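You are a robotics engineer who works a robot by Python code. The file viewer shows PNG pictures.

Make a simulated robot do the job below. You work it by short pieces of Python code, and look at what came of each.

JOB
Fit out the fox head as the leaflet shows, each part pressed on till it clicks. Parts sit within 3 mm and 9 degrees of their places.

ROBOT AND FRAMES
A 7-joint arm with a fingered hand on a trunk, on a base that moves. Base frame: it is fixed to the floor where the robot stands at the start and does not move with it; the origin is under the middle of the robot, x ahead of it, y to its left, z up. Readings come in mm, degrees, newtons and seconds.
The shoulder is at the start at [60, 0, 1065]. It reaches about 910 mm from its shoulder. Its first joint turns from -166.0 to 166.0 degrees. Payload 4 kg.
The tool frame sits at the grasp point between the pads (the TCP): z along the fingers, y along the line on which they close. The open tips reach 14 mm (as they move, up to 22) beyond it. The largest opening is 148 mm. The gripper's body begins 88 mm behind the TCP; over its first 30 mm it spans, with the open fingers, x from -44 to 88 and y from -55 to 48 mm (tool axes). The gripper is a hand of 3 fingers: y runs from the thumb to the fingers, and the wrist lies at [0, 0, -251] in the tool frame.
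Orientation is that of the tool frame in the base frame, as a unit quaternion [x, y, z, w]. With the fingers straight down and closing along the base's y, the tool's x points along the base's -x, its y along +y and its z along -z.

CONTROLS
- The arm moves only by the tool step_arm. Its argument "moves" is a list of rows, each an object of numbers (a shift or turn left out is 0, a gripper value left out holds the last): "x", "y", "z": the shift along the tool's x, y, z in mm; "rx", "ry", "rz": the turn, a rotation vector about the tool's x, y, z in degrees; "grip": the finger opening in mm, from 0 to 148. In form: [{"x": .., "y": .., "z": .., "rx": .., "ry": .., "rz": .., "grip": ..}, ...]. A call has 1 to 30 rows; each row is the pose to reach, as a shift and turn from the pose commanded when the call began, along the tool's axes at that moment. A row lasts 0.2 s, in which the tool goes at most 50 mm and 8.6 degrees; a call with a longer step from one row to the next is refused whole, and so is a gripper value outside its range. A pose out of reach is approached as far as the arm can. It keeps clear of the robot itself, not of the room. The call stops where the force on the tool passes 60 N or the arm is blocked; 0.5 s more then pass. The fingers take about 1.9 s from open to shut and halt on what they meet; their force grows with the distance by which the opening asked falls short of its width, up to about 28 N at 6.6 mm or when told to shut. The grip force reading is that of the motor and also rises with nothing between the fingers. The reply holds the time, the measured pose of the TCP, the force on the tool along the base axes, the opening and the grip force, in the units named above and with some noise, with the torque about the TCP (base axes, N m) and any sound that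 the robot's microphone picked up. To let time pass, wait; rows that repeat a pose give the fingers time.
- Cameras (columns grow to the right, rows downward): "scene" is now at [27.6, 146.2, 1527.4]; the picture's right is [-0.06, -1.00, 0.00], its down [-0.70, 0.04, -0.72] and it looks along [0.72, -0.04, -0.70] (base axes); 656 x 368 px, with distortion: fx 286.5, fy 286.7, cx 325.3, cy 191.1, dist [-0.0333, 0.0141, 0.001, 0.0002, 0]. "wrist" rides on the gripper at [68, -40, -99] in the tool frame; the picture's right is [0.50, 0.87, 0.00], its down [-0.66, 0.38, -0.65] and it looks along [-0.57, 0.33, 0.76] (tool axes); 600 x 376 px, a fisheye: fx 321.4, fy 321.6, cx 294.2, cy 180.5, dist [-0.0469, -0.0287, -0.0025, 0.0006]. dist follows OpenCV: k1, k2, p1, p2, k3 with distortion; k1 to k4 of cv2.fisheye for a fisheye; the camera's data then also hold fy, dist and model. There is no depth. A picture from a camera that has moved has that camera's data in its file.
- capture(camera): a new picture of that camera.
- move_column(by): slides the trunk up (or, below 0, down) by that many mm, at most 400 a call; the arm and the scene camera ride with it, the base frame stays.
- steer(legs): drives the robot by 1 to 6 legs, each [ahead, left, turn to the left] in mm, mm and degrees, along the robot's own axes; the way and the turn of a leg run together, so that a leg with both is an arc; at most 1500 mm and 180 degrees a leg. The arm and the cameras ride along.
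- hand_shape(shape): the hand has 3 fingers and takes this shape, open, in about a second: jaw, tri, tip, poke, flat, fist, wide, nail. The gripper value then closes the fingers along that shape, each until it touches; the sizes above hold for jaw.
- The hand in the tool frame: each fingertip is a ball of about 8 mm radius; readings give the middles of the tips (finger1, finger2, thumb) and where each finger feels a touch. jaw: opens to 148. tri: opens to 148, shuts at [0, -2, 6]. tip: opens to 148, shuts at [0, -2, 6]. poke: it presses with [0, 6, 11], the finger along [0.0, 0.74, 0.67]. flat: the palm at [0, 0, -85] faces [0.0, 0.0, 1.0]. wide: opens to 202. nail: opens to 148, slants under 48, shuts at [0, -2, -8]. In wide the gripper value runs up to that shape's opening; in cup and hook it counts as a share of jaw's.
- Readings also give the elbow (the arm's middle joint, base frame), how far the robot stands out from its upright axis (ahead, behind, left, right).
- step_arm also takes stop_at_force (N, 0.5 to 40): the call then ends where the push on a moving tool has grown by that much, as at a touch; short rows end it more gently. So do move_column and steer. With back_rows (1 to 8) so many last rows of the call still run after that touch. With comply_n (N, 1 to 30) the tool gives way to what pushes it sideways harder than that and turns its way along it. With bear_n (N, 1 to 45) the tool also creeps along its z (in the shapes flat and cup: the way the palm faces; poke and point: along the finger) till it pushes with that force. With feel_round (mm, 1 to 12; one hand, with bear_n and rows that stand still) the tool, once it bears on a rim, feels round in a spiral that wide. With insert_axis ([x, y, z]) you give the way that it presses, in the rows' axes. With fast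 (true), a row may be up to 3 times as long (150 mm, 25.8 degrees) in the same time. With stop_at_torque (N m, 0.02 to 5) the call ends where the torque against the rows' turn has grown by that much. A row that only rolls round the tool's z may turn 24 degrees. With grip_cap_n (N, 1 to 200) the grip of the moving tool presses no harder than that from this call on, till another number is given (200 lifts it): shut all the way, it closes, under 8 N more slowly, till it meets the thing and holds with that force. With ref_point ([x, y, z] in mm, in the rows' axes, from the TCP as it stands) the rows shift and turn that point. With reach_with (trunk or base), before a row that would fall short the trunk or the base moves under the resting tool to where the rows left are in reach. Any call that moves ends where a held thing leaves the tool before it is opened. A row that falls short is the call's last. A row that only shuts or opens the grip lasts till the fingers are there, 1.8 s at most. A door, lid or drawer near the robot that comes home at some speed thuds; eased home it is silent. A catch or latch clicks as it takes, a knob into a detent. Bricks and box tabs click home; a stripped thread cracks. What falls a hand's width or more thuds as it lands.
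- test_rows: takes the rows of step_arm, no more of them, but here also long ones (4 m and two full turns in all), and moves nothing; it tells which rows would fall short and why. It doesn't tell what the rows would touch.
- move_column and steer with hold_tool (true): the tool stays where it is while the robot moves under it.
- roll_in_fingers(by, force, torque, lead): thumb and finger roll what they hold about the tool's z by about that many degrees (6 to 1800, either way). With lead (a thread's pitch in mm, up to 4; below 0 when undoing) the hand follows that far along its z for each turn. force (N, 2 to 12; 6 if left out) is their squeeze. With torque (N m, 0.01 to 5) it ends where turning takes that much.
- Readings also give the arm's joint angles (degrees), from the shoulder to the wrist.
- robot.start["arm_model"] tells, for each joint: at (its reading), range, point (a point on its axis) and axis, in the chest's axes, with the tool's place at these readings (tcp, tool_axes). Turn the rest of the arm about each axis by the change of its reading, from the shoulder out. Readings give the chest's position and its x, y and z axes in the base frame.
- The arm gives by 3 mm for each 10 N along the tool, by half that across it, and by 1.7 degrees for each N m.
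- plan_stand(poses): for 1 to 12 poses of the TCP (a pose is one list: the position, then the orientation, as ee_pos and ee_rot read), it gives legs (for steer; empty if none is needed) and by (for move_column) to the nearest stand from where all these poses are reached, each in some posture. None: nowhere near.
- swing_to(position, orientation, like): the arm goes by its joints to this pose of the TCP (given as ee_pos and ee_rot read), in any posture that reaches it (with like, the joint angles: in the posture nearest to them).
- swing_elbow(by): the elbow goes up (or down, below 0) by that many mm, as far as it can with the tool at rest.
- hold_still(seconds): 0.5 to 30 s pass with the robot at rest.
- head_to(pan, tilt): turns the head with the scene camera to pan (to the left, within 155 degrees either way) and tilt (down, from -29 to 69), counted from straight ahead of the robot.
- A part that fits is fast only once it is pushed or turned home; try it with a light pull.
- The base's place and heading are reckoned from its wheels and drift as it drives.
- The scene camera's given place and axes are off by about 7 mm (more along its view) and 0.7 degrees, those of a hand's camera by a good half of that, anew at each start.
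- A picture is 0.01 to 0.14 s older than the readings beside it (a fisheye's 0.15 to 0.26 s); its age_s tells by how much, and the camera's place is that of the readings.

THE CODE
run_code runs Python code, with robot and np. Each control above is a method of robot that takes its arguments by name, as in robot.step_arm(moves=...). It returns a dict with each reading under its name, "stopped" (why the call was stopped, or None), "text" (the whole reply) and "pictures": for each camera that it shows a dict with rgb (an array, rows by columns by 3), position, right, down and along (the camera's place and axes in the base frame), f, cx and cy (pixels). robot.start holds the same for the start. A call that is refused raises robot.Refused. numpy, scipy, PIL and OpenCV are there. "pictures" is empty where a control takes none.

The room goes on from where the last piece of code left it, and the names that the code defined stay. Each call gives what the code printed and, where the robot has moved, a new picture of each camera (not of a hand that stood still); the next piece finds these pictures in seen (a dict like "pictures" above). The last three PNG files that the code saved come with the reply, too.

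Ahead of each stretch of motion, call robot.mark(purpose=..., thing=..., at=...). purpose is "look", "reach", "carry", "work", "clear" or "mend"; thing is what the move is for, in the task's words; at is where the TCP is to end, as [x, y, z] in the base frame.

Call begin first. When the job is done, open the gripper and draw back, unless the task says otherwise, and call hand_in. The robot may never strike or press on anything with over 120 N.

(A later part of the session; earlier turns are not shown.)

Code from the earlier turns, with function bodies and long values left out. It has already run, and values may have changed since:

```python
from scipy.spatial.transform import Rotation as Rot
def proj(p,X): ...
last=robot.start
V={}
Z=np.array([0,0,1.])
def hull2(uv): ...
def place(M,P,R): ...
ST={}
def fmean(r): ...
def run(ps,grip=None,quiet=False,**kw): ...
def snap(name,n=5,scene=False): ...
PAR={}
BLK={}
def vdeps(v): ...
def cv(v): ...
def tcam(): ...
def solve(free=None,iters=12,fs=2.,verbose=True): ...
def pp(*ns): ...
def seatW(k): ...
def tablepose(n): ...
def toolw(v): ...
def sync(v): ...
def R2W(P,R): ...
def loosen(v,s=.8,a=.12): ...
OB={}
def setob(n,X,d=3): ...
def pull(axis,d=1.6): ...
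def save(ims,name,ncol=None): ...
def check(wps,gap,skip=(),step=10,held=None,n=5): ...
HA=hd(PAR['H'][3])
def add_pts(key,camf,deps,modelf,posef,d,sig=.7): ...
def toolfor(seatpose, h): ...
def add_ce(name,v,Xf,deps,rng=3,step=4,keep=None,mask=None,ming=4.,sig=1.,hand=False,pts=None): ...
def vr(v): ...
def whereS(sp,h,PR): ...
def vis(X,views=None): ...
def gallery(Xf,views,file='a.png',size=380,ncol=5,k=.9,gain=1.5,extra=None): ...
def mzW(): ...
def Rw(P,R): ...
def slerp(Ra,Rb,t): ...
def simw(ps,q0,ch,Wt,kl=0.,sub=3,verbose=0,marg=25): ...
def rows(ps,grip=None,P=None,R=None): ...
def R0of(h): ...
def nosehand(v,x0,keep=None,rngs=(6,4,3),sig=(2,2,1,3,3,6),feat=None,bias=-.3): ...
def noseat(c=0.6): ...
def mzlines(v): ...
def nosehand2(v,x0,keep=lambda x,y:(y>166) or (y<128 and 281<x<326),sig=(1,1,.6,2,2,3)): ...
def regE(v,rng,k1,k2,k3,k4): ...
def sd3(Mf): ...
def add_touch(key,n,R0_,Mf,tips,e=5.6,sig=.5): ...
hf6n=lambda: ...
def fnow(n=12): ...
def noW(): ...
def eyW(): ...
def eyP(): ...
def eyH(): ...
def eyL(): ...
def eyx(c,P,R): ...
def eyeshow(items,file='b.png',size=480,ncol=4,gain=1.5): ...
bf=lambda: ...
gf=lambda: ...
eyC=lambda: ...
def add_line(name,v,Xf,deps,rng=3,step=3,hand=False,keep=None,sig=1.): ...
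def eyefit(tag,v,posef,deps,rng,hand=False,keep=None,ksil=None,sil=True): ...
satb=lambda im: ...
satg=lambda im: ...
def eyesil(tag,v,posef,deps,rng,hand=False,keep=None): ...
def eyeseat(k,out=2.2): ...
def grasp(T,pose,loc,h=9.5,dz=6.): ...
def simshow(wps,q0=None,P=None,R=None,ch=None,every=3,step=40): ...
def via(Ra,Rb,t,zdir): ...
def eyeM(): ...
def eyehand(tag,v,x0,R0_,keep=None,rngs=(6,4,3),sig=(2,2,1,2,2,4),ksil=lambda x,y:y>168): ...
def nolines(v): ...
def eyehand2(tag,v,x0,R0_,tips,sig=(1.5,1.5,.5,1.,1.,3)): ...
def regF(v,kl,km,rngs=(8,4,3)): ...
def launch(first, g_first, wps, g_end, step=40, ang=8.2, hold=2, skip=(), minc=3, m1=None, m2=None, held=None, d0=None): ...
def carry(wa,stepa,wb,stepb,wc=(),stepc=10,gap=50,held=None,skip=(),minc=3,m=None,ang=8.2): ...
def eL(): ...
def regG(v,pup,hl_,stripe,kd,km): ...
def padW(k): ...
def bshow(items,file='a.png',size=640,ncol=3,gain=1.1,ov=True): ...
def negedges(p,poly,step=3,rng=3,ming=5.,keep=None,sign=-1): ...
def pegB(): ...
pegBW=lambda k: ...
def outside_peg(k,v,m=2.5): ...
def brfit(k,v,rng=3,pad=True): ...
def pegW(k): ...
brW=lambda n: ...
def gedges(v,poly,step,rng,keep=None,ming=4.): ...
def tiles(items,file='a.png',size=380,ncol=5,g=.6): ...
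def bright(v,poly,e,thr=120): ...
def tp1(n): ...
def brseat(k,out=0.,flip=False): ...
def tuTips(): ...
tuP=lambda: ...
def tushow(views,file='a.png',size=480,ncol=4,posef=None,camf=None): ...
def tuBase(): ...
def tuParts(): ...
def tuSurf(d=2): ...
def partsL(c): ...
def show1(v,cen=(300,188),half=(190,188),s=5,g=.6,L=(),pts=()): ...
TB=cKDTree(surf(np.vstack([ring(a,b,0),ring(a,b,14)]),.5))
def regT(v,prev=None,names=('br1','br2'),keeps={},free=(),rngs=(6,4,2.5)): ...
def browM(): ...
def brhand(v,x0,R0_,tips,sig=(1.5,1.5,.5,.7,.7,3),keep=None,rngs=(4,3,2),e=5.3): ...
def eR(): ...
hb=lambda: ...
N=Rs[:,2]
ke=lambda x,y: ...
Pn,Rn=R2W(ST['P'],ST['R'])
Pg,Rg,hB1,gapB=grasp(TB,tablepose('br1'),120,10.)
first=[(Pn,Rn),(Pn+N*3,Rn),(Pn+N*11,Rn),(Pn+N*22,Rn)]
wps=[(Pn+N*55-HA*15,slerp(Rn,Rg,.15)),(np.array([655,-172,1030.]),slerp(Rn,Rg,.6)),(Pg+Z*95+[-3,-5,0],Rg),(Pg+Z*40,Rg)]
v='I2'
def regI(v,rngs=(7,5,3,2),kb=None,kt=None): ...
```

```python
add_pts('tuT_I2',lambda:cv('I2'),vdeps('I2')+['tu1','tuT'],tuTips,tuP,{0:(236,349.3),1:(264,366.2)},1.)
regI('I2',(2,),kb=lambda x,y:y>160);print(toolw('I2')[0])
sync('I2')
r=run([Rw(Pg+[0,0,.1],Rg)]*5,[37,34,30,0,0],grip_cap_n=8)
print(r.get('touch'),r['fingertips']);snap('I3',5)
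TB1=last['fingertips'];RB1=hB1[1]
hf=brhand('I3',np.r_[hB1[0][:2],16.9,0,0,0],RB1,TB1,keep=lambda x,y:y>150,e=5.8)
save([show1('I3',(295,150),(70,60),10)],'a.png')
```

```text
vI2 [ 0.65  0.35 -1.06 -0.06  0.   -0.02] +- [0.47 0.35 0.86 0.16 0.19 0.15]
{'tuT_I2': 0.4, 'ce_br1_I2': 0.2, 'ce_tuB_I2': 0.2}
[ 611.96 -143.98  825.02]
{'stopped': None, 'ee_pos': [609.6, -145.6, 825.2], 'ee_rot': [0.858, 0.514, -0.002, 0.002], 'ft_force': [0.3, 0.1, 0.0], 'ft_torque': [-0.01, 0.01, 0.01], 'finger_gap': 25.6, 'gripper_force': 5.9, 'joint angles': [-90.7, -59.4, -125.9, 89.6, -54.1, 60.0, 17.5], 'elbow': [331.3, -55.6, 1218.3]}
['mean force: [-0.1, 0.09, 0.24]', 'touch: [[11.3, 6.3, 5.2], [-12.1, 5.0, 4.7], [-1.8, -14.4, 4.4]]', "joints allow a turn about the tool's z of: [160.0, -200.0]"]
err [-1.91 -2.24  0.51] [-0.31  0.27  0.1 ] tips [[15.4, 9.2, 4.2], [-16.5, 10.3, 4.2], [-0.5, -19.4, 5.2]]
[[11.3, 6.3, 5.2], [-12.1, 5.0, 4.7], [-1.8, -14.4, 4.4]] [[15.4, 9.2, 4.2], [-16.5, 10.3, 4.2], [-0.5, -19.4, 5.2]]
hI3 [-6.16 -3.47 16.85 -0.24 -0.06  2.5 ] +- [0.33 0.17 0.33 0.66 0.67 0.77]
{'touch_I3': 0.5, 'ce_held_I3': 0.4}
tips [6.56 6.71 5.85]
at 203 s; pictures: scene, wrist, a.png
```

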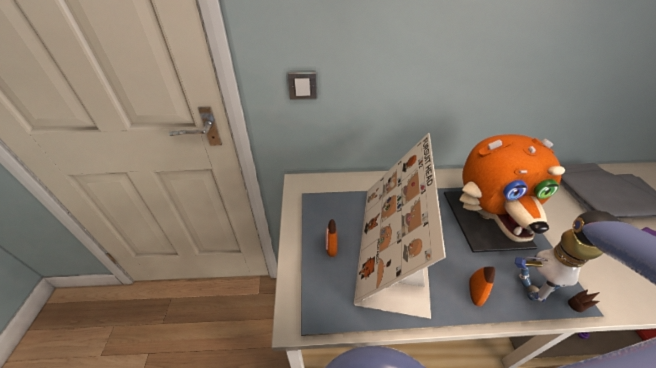

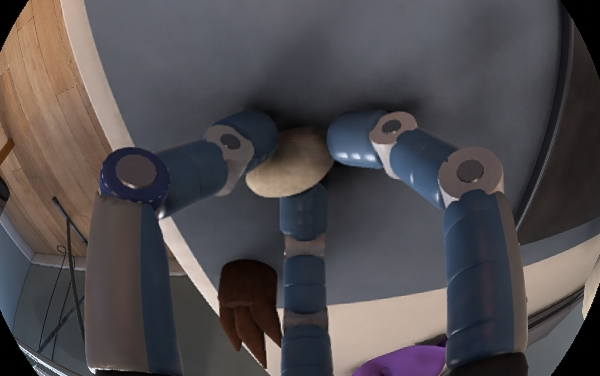

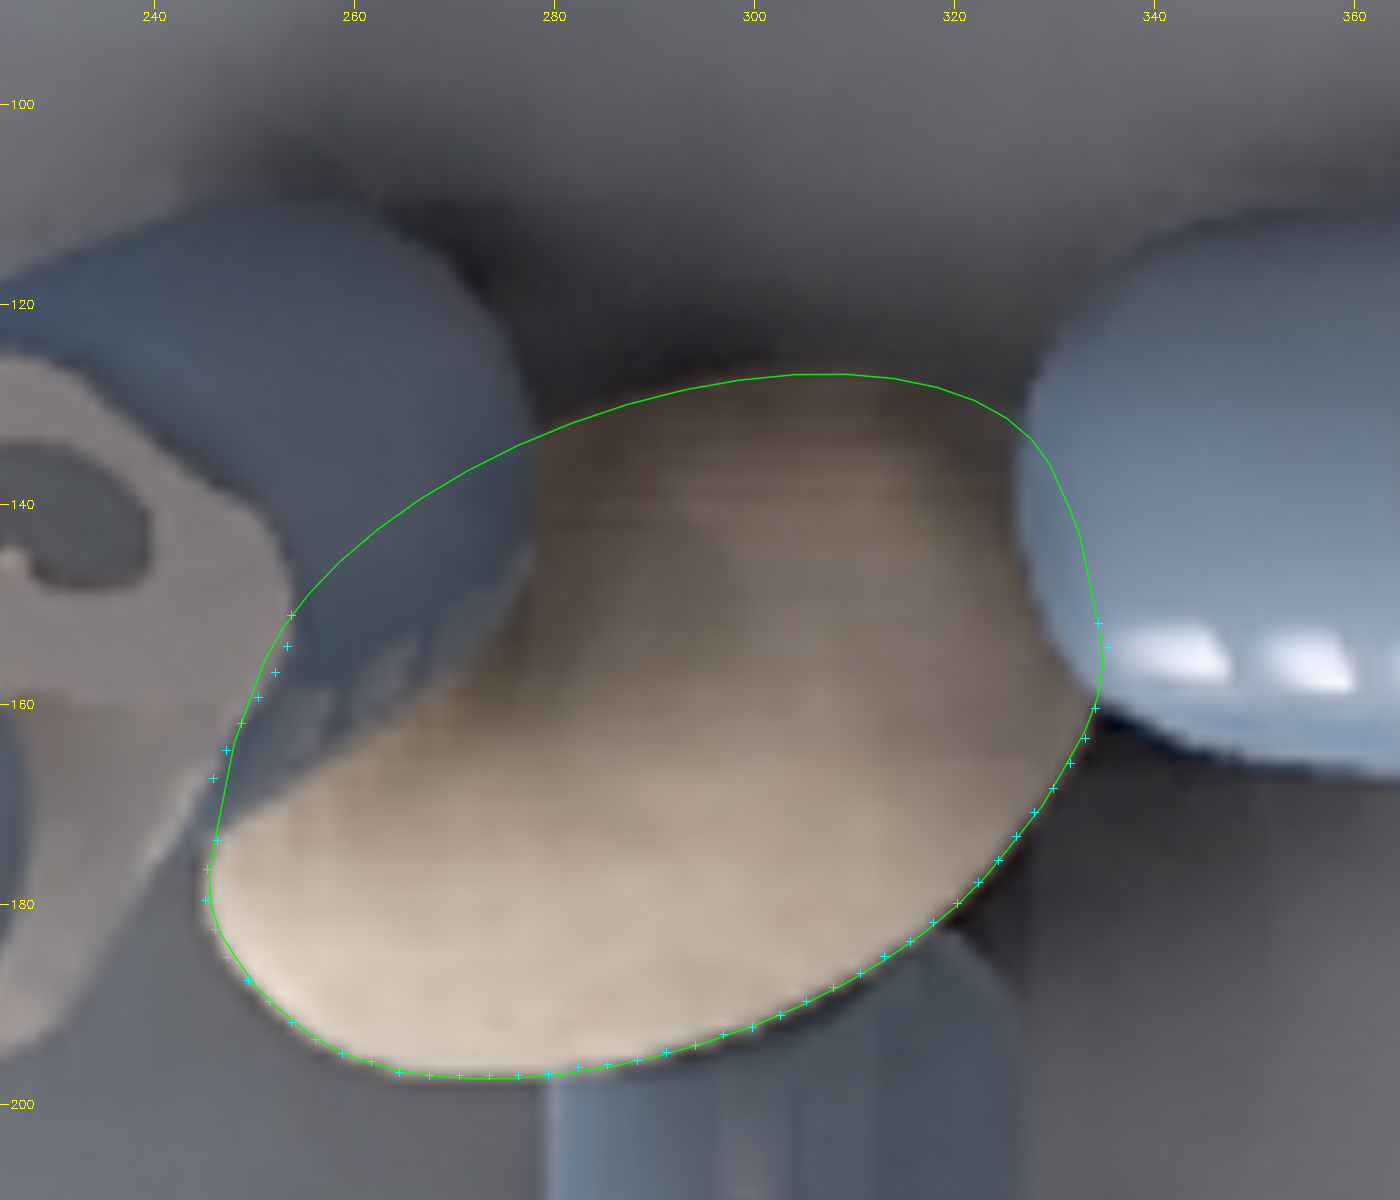

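```python
h=hf();Pi,Ri=toolfor(brseat('brL'),h);Rs=seatW('brL')[1];N=Rs[:,2];LX=Rs[:,0]
Pn,Rn=R2W(ST['P'],ST['R']);OBb1=OB.pop('br1')
Pp=Pi+N*38
held=place(browM()[::3],*h)
wb=[(Pn+Z*70+[-4,0,0],Rn),(np.array([615,-122,1005.]),slerp(Rn,Ri,.45)),(np.array([690,-85,1092.]),slerp(Rn,Ri,.85)),(Pp,Ri)]
check([Rw(*x) for x in wb],24,held=held,n=8);q=simshow([Rw(*x) for x in wb+[(Pi,Ri)]])
```

```text
38 [(11.1, 'mat', 'f10', 0), (23.3, 'nose', 'f11', 8), (31.6, 'Hpeg_brL', 'held', 37), (35.3, 'peg_brL', 'f20', 37), (35.6, 'jaw', 'f11', 2), (37.4, 'Hskull', 'held', 37), (41.3, 'skull', 'th0', 37), (41.8, 'eyeL', 'th0', 37)]
    0 [ 609. -143.  864.] [ -89.  -56. -123.   89.  -51.   64.   16.] [ 322.  -52. 1238.] 
    3 [ 611. -133.  948.] [ -78.  -46. -112.   99.  -49.   57.    4.] [ 270.  -20. 1292.] 
    6 [ 628. -116. 1018.] [-63. -41. -98. 107. -46.  46. -14.] [ 217.    5. 1315.] 
    9 [ 683.  -88. 1081.] [-61. -46. -88. 106. -47.  40. -31.] [ 204.   -7. 1302.] 
    12 [ 772.  -55. 1080.] [-75. -51. -93. 102. -52.  31. -37.] [ 260.  -34. 1277.]
at 203 s; pictures: none, as the robot has not moved
```

```python
r=carry([(Pn+Z*5,Rn),(Pn+Z*20,Rn)],10,wb,40,gap=24,held=held,minc=.1,m=dict(purpose='carry',thing='second cream brow',at=Rw(Pi,Ri)[0].tolist()))
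v='I4';snap(v,5,True);loosen(v,3,.3)
c=cv(v)
L=[hull2(proj(c,X))[0] for X in (pegW('brL'),padW('brL'),pegW('earL'),pegW('earR'),pegW('tuft'),place(eyeM(),*eL()),place(eyeM(),*eR()),place(browM(),*brseat('brR')))]
save([show1(v,(300,130),(200,130),4.8,L=L,g=.9)],'a.png')
```

```text
38 [(11.1, 'mat', 'f10', 0), (23.3, 'nose', 'f11', 8), (31.6, 'Hpeg_brL', 'held', 37), (34.7, 'jaw', 'f11', 2), (35.3, 'peg_brL', 'f20', 37), (37.4, 'Hskull', 'held', 37)]
16 end [-68. -50. -87. 104. -50.  34. -39.] [ 230.  -29. 1282.]
every row is in reach
{'stopped': None, 'ee_pos': [743.0, -58.4, 1103.8], 'ee_rot': [0.393, 0.818, 0.19, 0.374], 'ft_force': [-1.1, 0.9, -0.2], 'ft_torque': [0.04, 0.0, -0.02], 'finger_gap': 25.4, 'gripper_force': 8.1, 'joint angles': [-68.5, -55.2, -83.8, 103.6, -56.0, 37.6, -35.9], 'elbow': [227.1, -44.7, 1258.4]}
['mean force: [0.24, 0.33, 0.27]', 'touch: [[10.5, 5.7, 4.5], [-12.9, 4.1, 4.8], [-2.3, -15.2, 4.7]]', "joints allow a turn about the tool's z of: [280.0, -140.0]"]
err [-0.94 -3.   -0.5 ] [ 0.25 -0.36  0.16] tips [[14.7, 9.3, 4.9], [-16.2, 9.0, 4.4], [-0.5, -19.4, 5.2]]
[[10.5, 5.7, 4.5], [-12.9, 4.1, 4.8], [-2.3, -15.2, 4.7]]
elbow [ 226.81  -44.23 1261.32] [(195, 'leaflet', 'upper'), (240, 'peg_brL', 'fore')]
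at 207 s; pictures: scene, wrist, a.png
```

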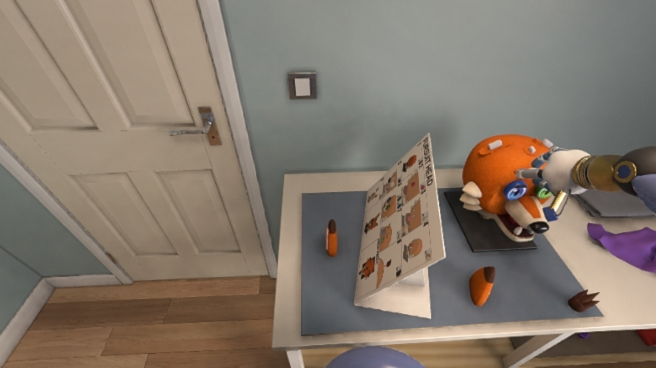

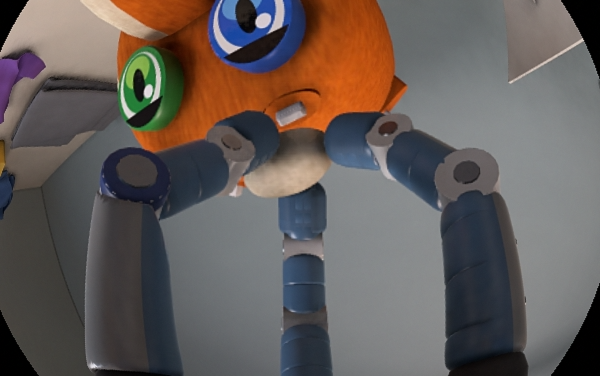

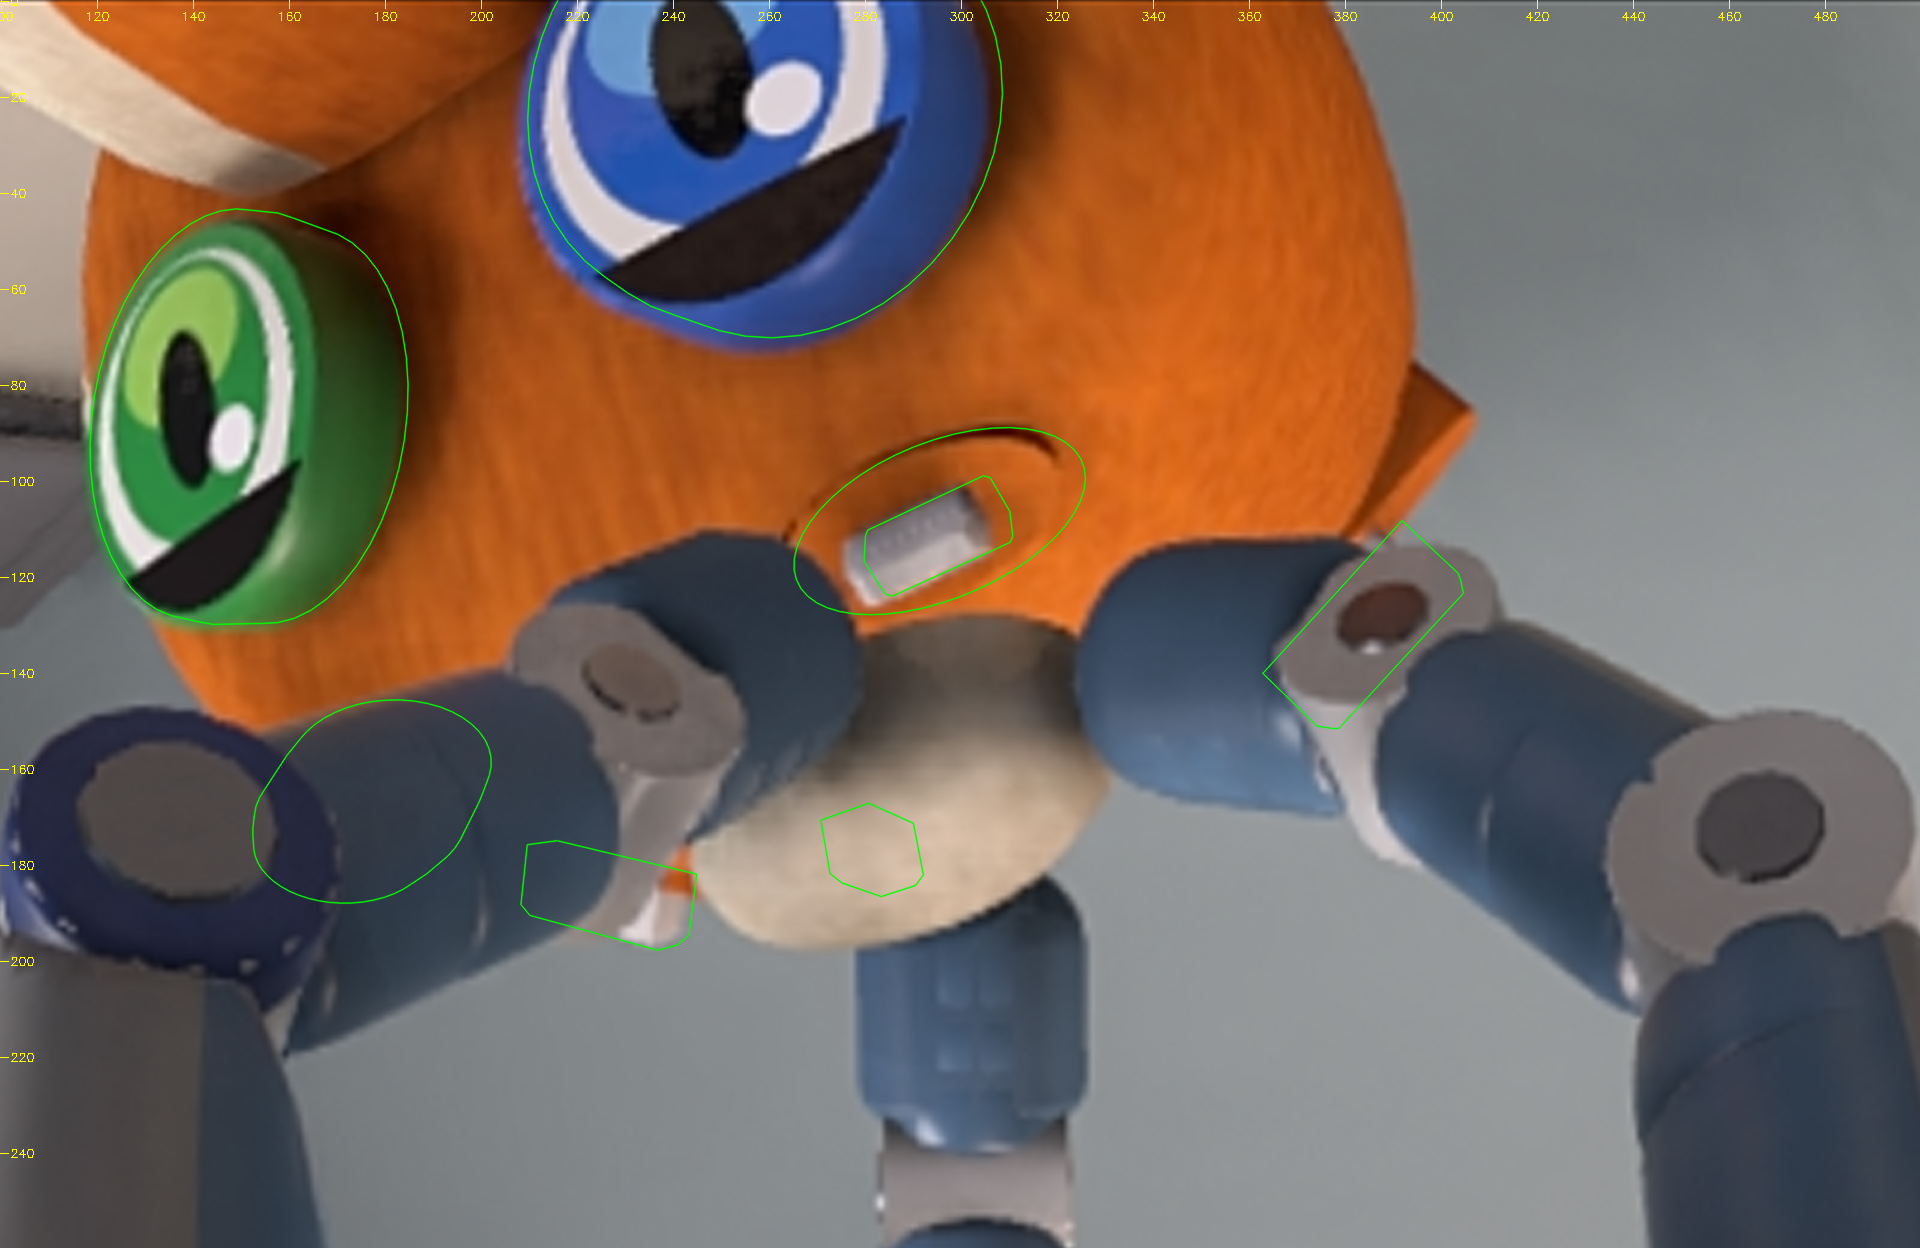

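```python
add_pts('e1',lambda:cv(v),vdeps(v),eyC,eR,{0:(139,85),1:(148,91)},1.)
add_pts('e2',lambda:cv(v),vdeps(v),eyC,eL,{0:(246,14),1:(263,20.3)},1.)
solve(['v'+v],verbose=False);del BLK['e1'],BLK['e2']
for rng in(3,2):
    eyefit('grF',v,eR,['H','eye','grF'],rng);eyefit('blF',v,eL,['H','eye','blF'],rng)
    add_ce('brL',v,lambda:pegBW('brL'),['H','brow','browS'],rng,2.)
    add_ce('brLpad',v,lambda:padW('brL'),['H','brow','brPad'],pts=negedges(V[v]['p'],hull2(proj(cv(v),padW('brL')))[0],3,rng,7.,lambda x,y:y<100))
    solve(['v'+v,'grF','blF'])
pp('v'+v,'grF','blF');vr(v)
TB2=(np.array(TB1)+last['fingertips'])/2
hf=brhand(v,PAR['hI3'],RB1,TB2,sig=(.7,.7,.4,1.,1.,2),rngs=(3,2),keep=lambda x,y:(y>177 or (x>300 and y>163) or (283<x<321 and y<140)),e=5.9)
save([show1(v,(240,105),(130,105),7,g=.9)],'a.png')
whereS(brseat('brL'),hf(),toolw(v))
```

```text
cost 145.2 iters 3 N 12
cost 94.3 iters 2 N 12
vI4 [ 2.5  -0.47 -2.3   0.09 -0.1  -0.34] +- [0.51 0.67 0.45 0.24 0.16 0.13]
grF [0.62 0.11 1.79] +- [0.23 0.09 0.15]
blF [0.36 0.22 2.16] +- [0.11 0.08 0.19]
{'ce_eySgrF_I4': 0.8, 'ce_eyWgrF_I4': 0.3, 'ce_eyPgrF_I4': 0.2, 'ce_eyHgrF_I4': 0.3, 'ce_eyLgrF_I4': 0.1, 'ce_eySblF_I4': 0.4, 'ce_eyWblF_I4': 0.1, 'ce_eyPblF_I4': 0.1, 'ce_eyHblF_I4': 0.2, 'ce_eyLblF_I4': 0.2, 'ce_brL_I4': 0.4, 'ce_brLpad_I4': 0.4}
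hI4 [-6.61 -4.18 16.85 -0.44  0.18  3.28] +- [0.23 0.18 0.26 0.92 0.94 0.92]
{'ce_eySgrF_I4': 0.8, 'ce_eyWgrF_I4': 0.3, 'ce_eyPgrF_I4': 0.2, 'ce_eyHgrF_I4': 0.3, 'ce_eyLgrF_I4': 0.1, 'ce_eySblF_I4': 0.4, 'ce_eyWblF_I4': 0.1, 'ce_eyPblF_I4': 0.1, 'ce_eyHblF_I4': 0.2, 'ce_eyLblF_I4': 0.2, 'ce_brL_I4': 0.4, 'ce_brLpad_I4': 0.4, 'touch_I4': 0.7, 'ce_held_I4': 0.4}
tips [6.8  6.41 5.41]
part in seat frame [-0.54  2.24 39.7 ] rot [-0.2  -0.33 -0.67]
at 207 s; pictures: a.png
```

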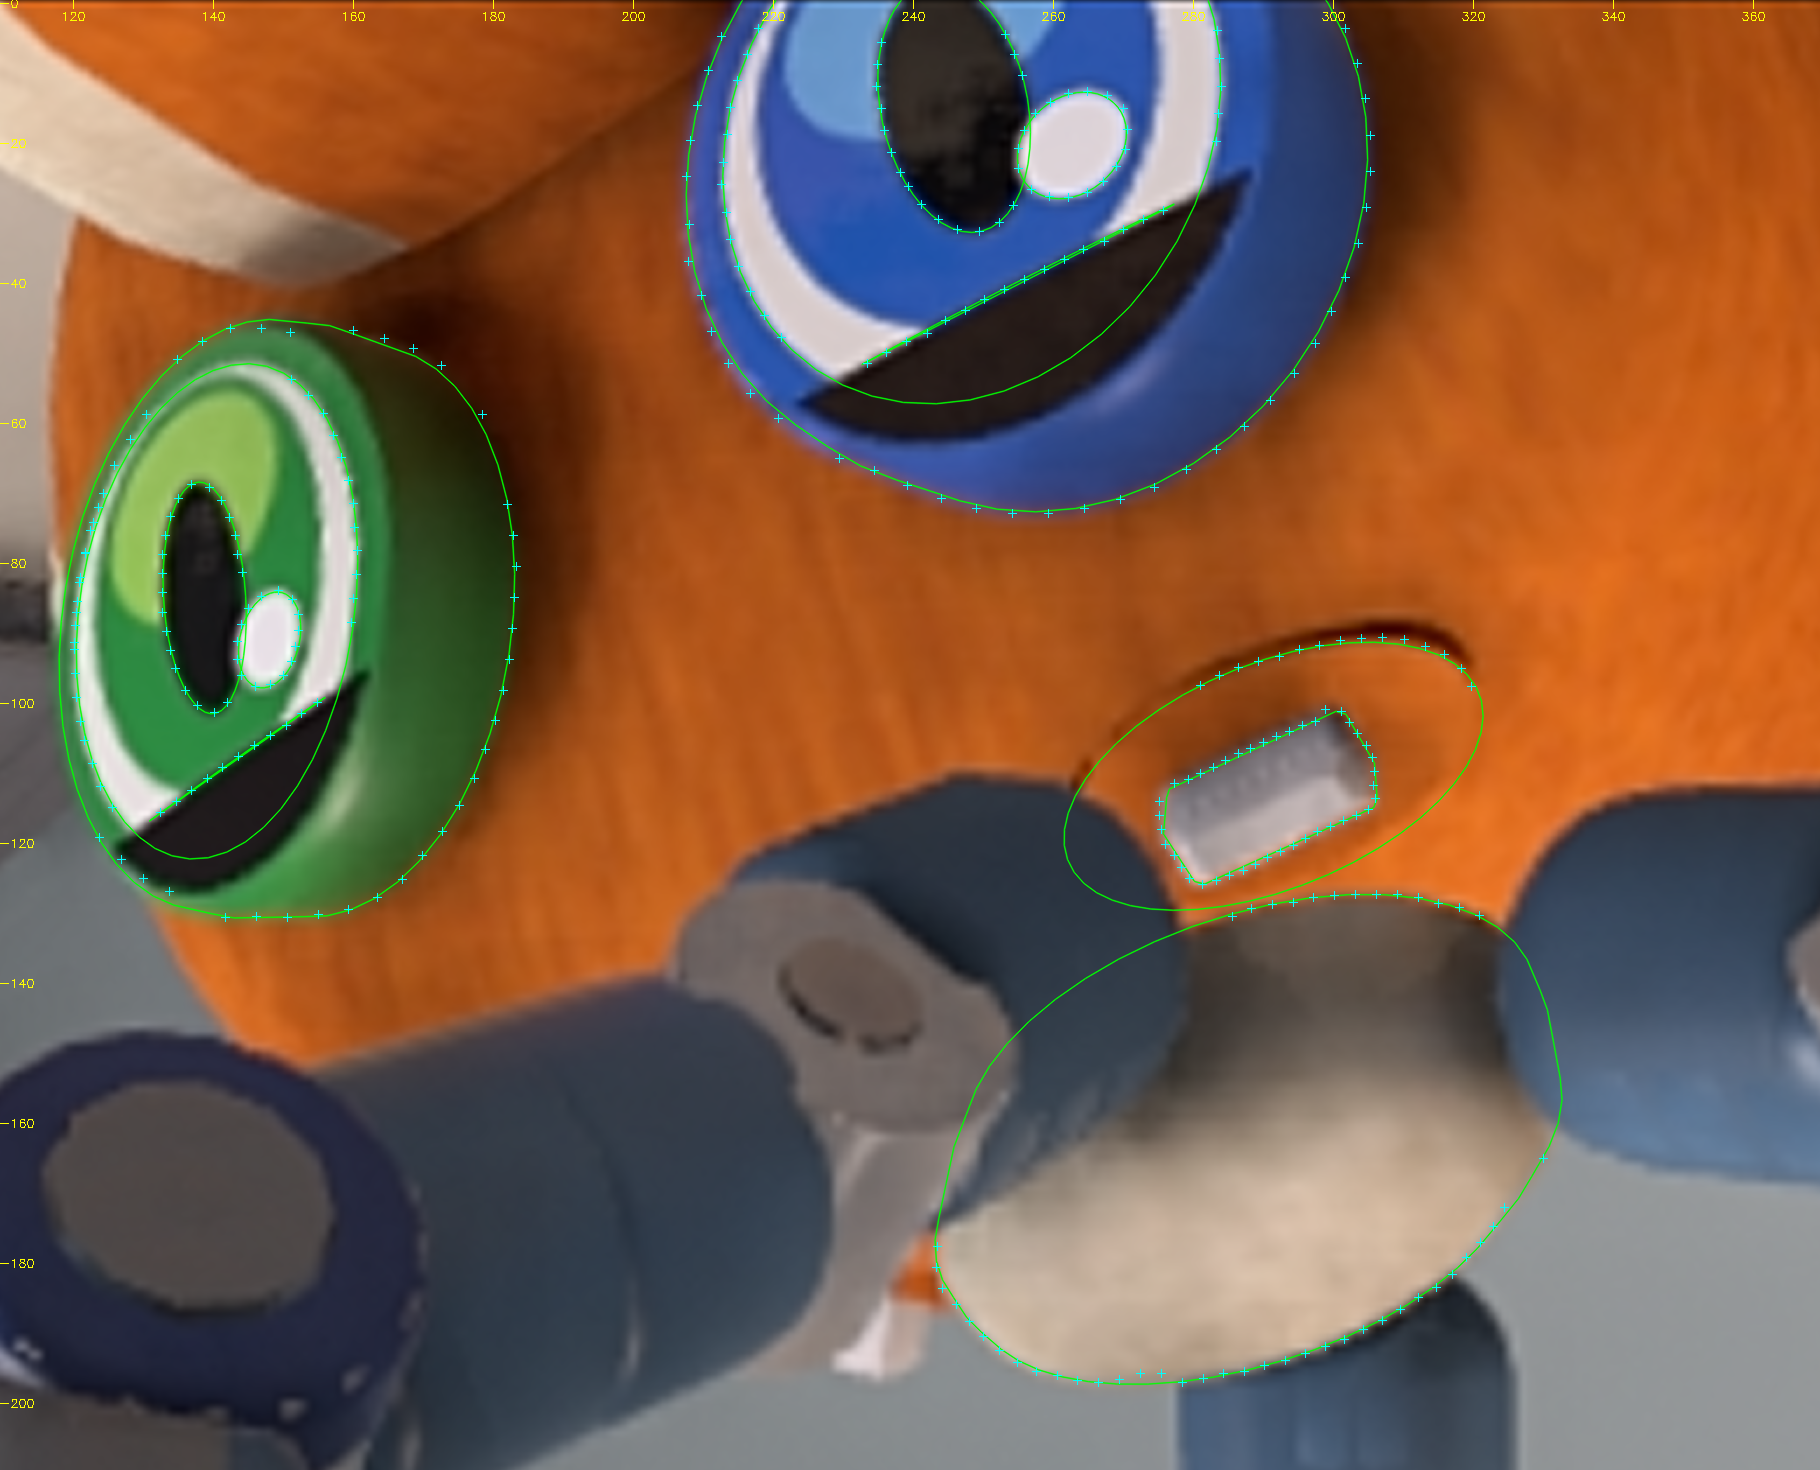

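```python
hb2=hf;sync(v);Pi,Ri=toolfor(brseat('brL'),hb2())
r=run([Rw(Pi+N*d,Ri) for d in(31,23,16.5,13,12,12,12)])
v='I5';snap(v,5);loosen(v,2,.3);PAR['v'+v][:]=PAR['vI4']*.5
def regE(v,kL=None,kR=None,rngs=(6,4,3,2)):
    for rng in rngs:
        eyefit('grF',v,eR,['H','eye','grF'],rng,keep=kR);eyefit('blF',v,eL,['H','eye','blF'],rng,keep=kL)
        solve(['v'+v],verbose=False)
    pp('v'+v);vr(v)
regE(v,lambda x,y:y<106,lambda x,y:y<140)
save([show1(v,(240,105),(150,105),6,g=.9,L=[hull2(proj(cv(v),padW('brL')))[0],hull2(proj(tcam(),place(browM(),*hb2())))[0]])],'a.png')
whereS(brseat('brL'),hb2(),toolw(v))
```

```text
{'stopped': None, 'ee_pos': [764.0, -57.5, 1088.2], 'ee_rot': [0.392, 0.821, 0.181, 0.374], 'ft_force': [-0.8, 0.0, -0.1], 'ft_torque': [-0.01, 0.02, 0.02], 'finger_gap': 25.4, 'gripper_force': 8.0, 'joint angles': [-73.0, -54.6, -88.1, 102.0, -58.2, 35.5, -34.3], 'elbow': [246.1, -45.3, 1261.6]}
['mean force: [-0.12, 0.26, 0.17]', 'touch: [[9.6, 5.4, 5.4], [-12.6, 4.0, 4.6], [-2.3, -14.3, 5.2]]', "joints allow a turn about the tool's z of: [280.0, -150.0]"]
err [ 0.22 -2.96  0.32] [ 0.21  0.03 -0.18] tips [[14.7, 9.3, 4.9], [-16.2, 9.0, 4.4], [-0.5, -19.4, 5.2]]
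vI5 [ 2.39 -0.53 -1.13  0.06 -0.25 -0.2 ] +- [0.4  0.51 0.45 0.21 0.15 0.13]
{'ce_eySgrF_I5': 0.9, 'ce_eyWgrF_I5': 0.3, 'ce_eyPgrF_I5': 0.2, 'ce_eyHgrF_I5': 0.3, 'ce_eyLgrF_I5': 0.2, 'ce_eySblF_I5': 0.2, 'ce_eyWblF_I5': 0.1, 'ce_eyPblF_I5': 0.1, 'ce_eyHblF_I5': 0.2, 'ce_eyLblF_I5': 0.1}
part in seat frame [ 0.81  0.28 12.47] rot [ 0.21  0.26 -0.15]
at 208 s; pictures: scene, wrist, a.png
```

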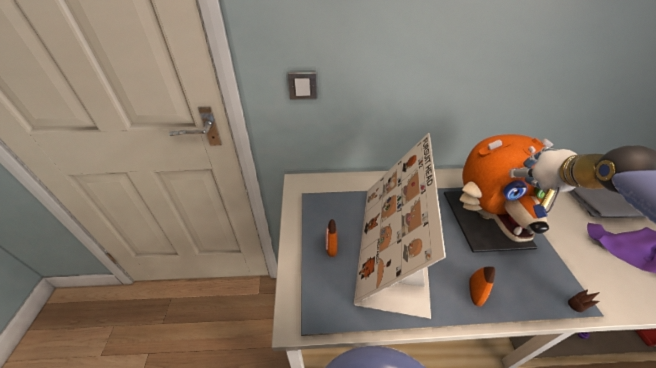

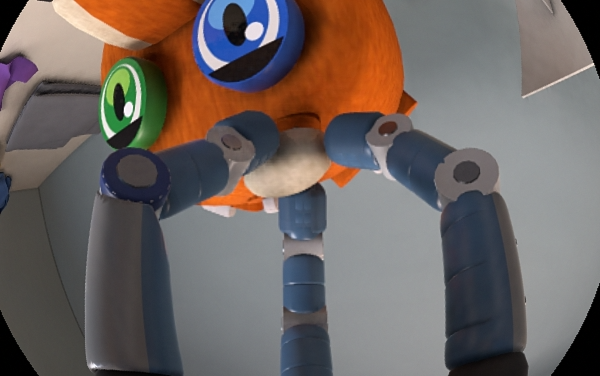

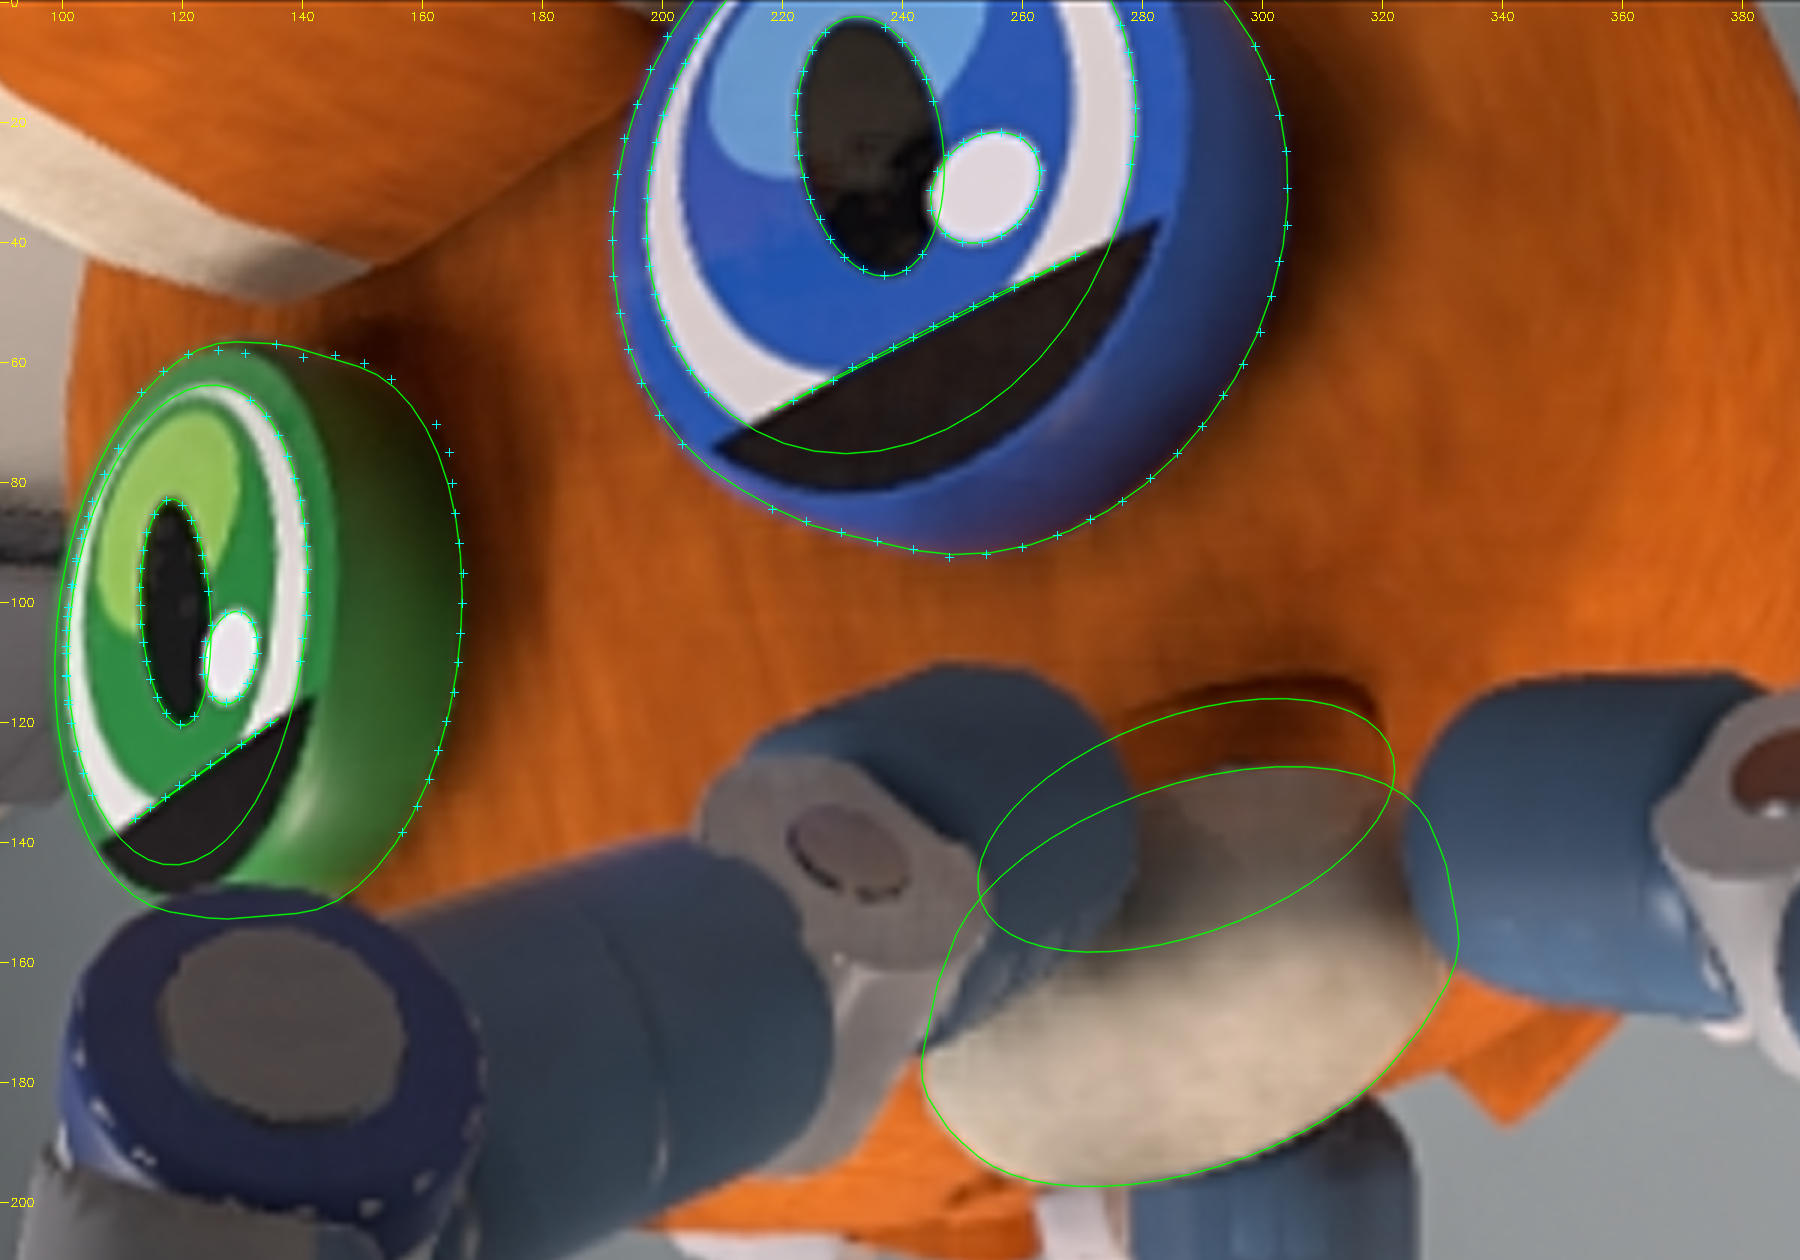

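```python
sync(v);Pi,Ri=toolfor(brseat('brL'),hb2())
robot.mark(purpose='work',thing='second cream brow',at=Rw(Pi,Ri)[0].tolist())
r=run([Rw(Pi+N*d,Ri) for d in (11,9.5,8,6.5,5,3.5,2,.7,-.5,-1.5,-2.3)],stop_at_force=6)
print(Rs.T@fmean(r))
snap('I6',3)
```

```text
{'stopped': None, 'ee_pos': [775.1, -56.6, 1080.4], 'ee_rot': [0.389, 0.821, 0.183, 0.376], 'ft_force': [-4.5, 0.2, 0.9], 'ft_torque': [-0.02, 0.01, -0.03], 'finger_gap': 26.0, 'gripper_force': 8.2, 'joint angles': [-75.3, -55.2, -90.1, 101.0, -59.1, 34.3, -34.0], 'elbow': [259.2, -47.4, 1258.0]}
['touch: [[11.5, 4.8, 4.5], [-12.0, 3.9, 5.9], [-1.6, -14.6, 5.0]]', "joints allow a turn about the tool's z of: [280.0, -140.0]", 'heard: snap']
err [ 0.45 -2.67  1.15] [ 0.25 -0.24  0.18] tips [[14.4, 8.8, 4.7], [-14.4, 9.1, 4.7], [-0.5, -19.4, 5.2]]
[0.48 2.2  4.  ]
at 211 s; pictures: scene, wrist
```

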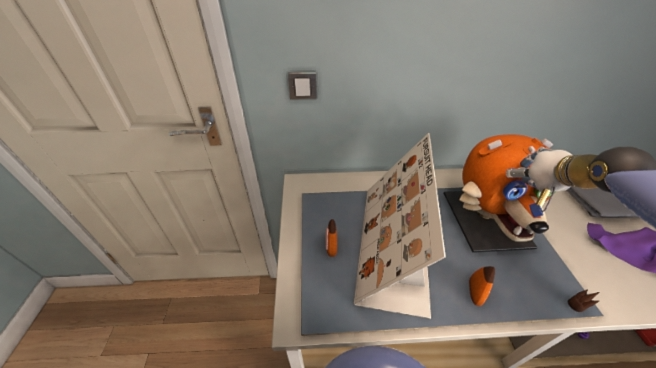

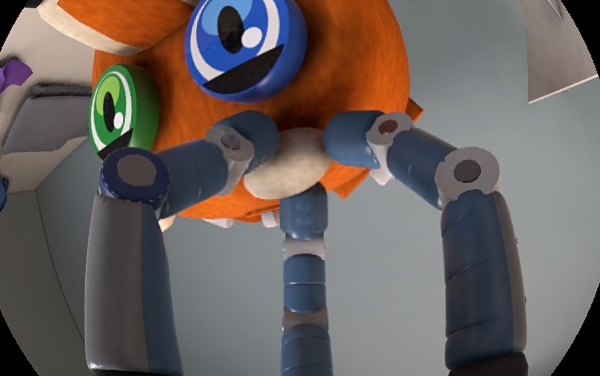

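```python
r=pull(N,4.8)
snap('I7',3)
setob('browL',place(browM(),*brseat('brL')),2);del OB['peg_brL']
for k in('tuft','earL','earR'): print(k,vis(seatW(k)[0])[:25])
```

```text
pull force along the axis -1.07 F [ 0.17  0.25 -1.44] stopped None ['touch: [[10.4, 5.5, 5.2], [-11.7, 4.0, 5.4], [-2.5, -14.7, 4.4]]']
tuft [(148, 'H6'), (149, 'H7'), (161, 'H5'), (194, 'I6'), (198, 'I7'), (207, 'I5'), (223, 'A1'), (227, 'I4'), (320, 'E8'), (321, 'E9'), (323, 'E10'), (326, 'E6'), (326, 'E7'), (329, 'E0'), (345, 'E5'), (370, 'E1'), (379, 'D0'), (568, 'W1'), (746, 'W0'), (838, 'SA3'), (839, 'S2'), (839, 'S3'), (839, 'SA1'), (839, 'SA2'), (839, 'SB1')]
earL [(212, 'I6'), (214, 'F6'), (214, 'F7'), (215, 'I7'), (224, 'I5'), (226, 'F5'), (247, 'I4'), (255, 'A1'), (261, 'D10'), (280, 'D9'), (300, 'D8'), (358, 'E8'), (359, 'E0'), (359, 'E9'), (361, 'E10'), (364, 'E6'), (364, 'E7'), (365, 'E1'), (383, 'E5'), (388, 'D0'), (517, 'W1'), (613, 'W2'), (744, 'W0'), (842, 'S2'), (842, 'S3')]
earR [(206, 'H6'), (207, 'H7'), (214, 'G5'), (216, 'H4'), (218, 'H5'), (265, 'I6'), (268, 'I7'), (277, 'I5'), (286, 'A1'), (297, 'I4'), (344, 'E8'), (345, 'E9'), (348, 'E10'), (351, 'E6'), (351, 'E7'), (371, 'E5'), (390, 'E0'), (447, 'E1'), (451, 'D0'), (648, 'W1'), (907, 'SA3'), (908, 'S2'), (908, 'S3'), (908, 'SA1'), (908, 'SA2')]
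at 212 s; pictures: scene, wrist
```

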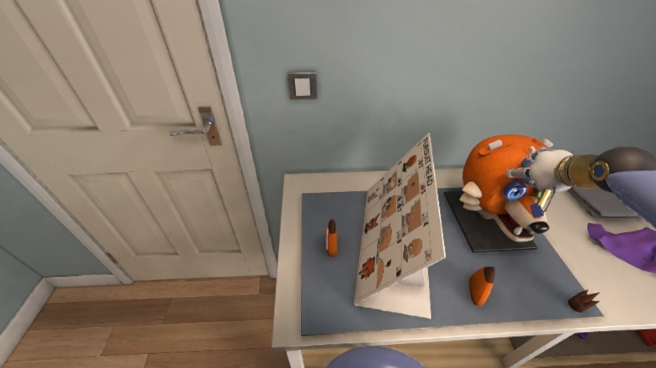

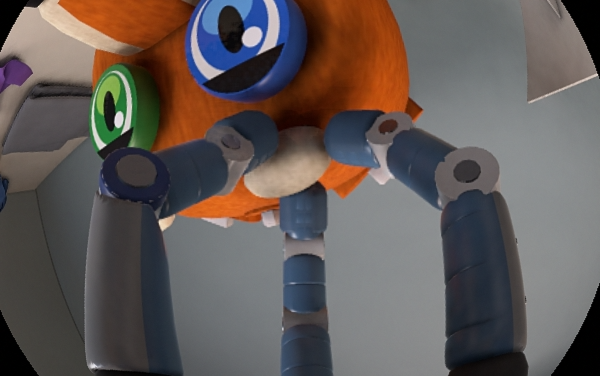

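```python
r=pull(N,1.3)
gallery(lambda:pegW('tuft'),['H6','H7','H5','I6','I5','A1','E0','E1','D0','W1'],'a.png',k=2.,gain=1.1)
gallery(lambda:pegW('earL'),['I6','F6','I5','A1','D10','D8','E0','E1','D0','W1'],'b.png',k=1.5,gain=1.1)
gallery(lambda:pegW('earR'),['H6','G5','H4','H5','I6','A1','E0','E1','D0','W1'],'c.png',k=1.5,gain=1.1)
```

```text
pull force along the axis -0.68 F [-0.41  0.59 -1.52] stopped None ['touch: [[10.1, 5.3, 4.3], [-12.0, 3.8, 4.2], [-1.5, -15.0, 4.6]]', 'heard: pop']
at 213 s; pictures: scene, wrist, a.png, b.png, c.png
```

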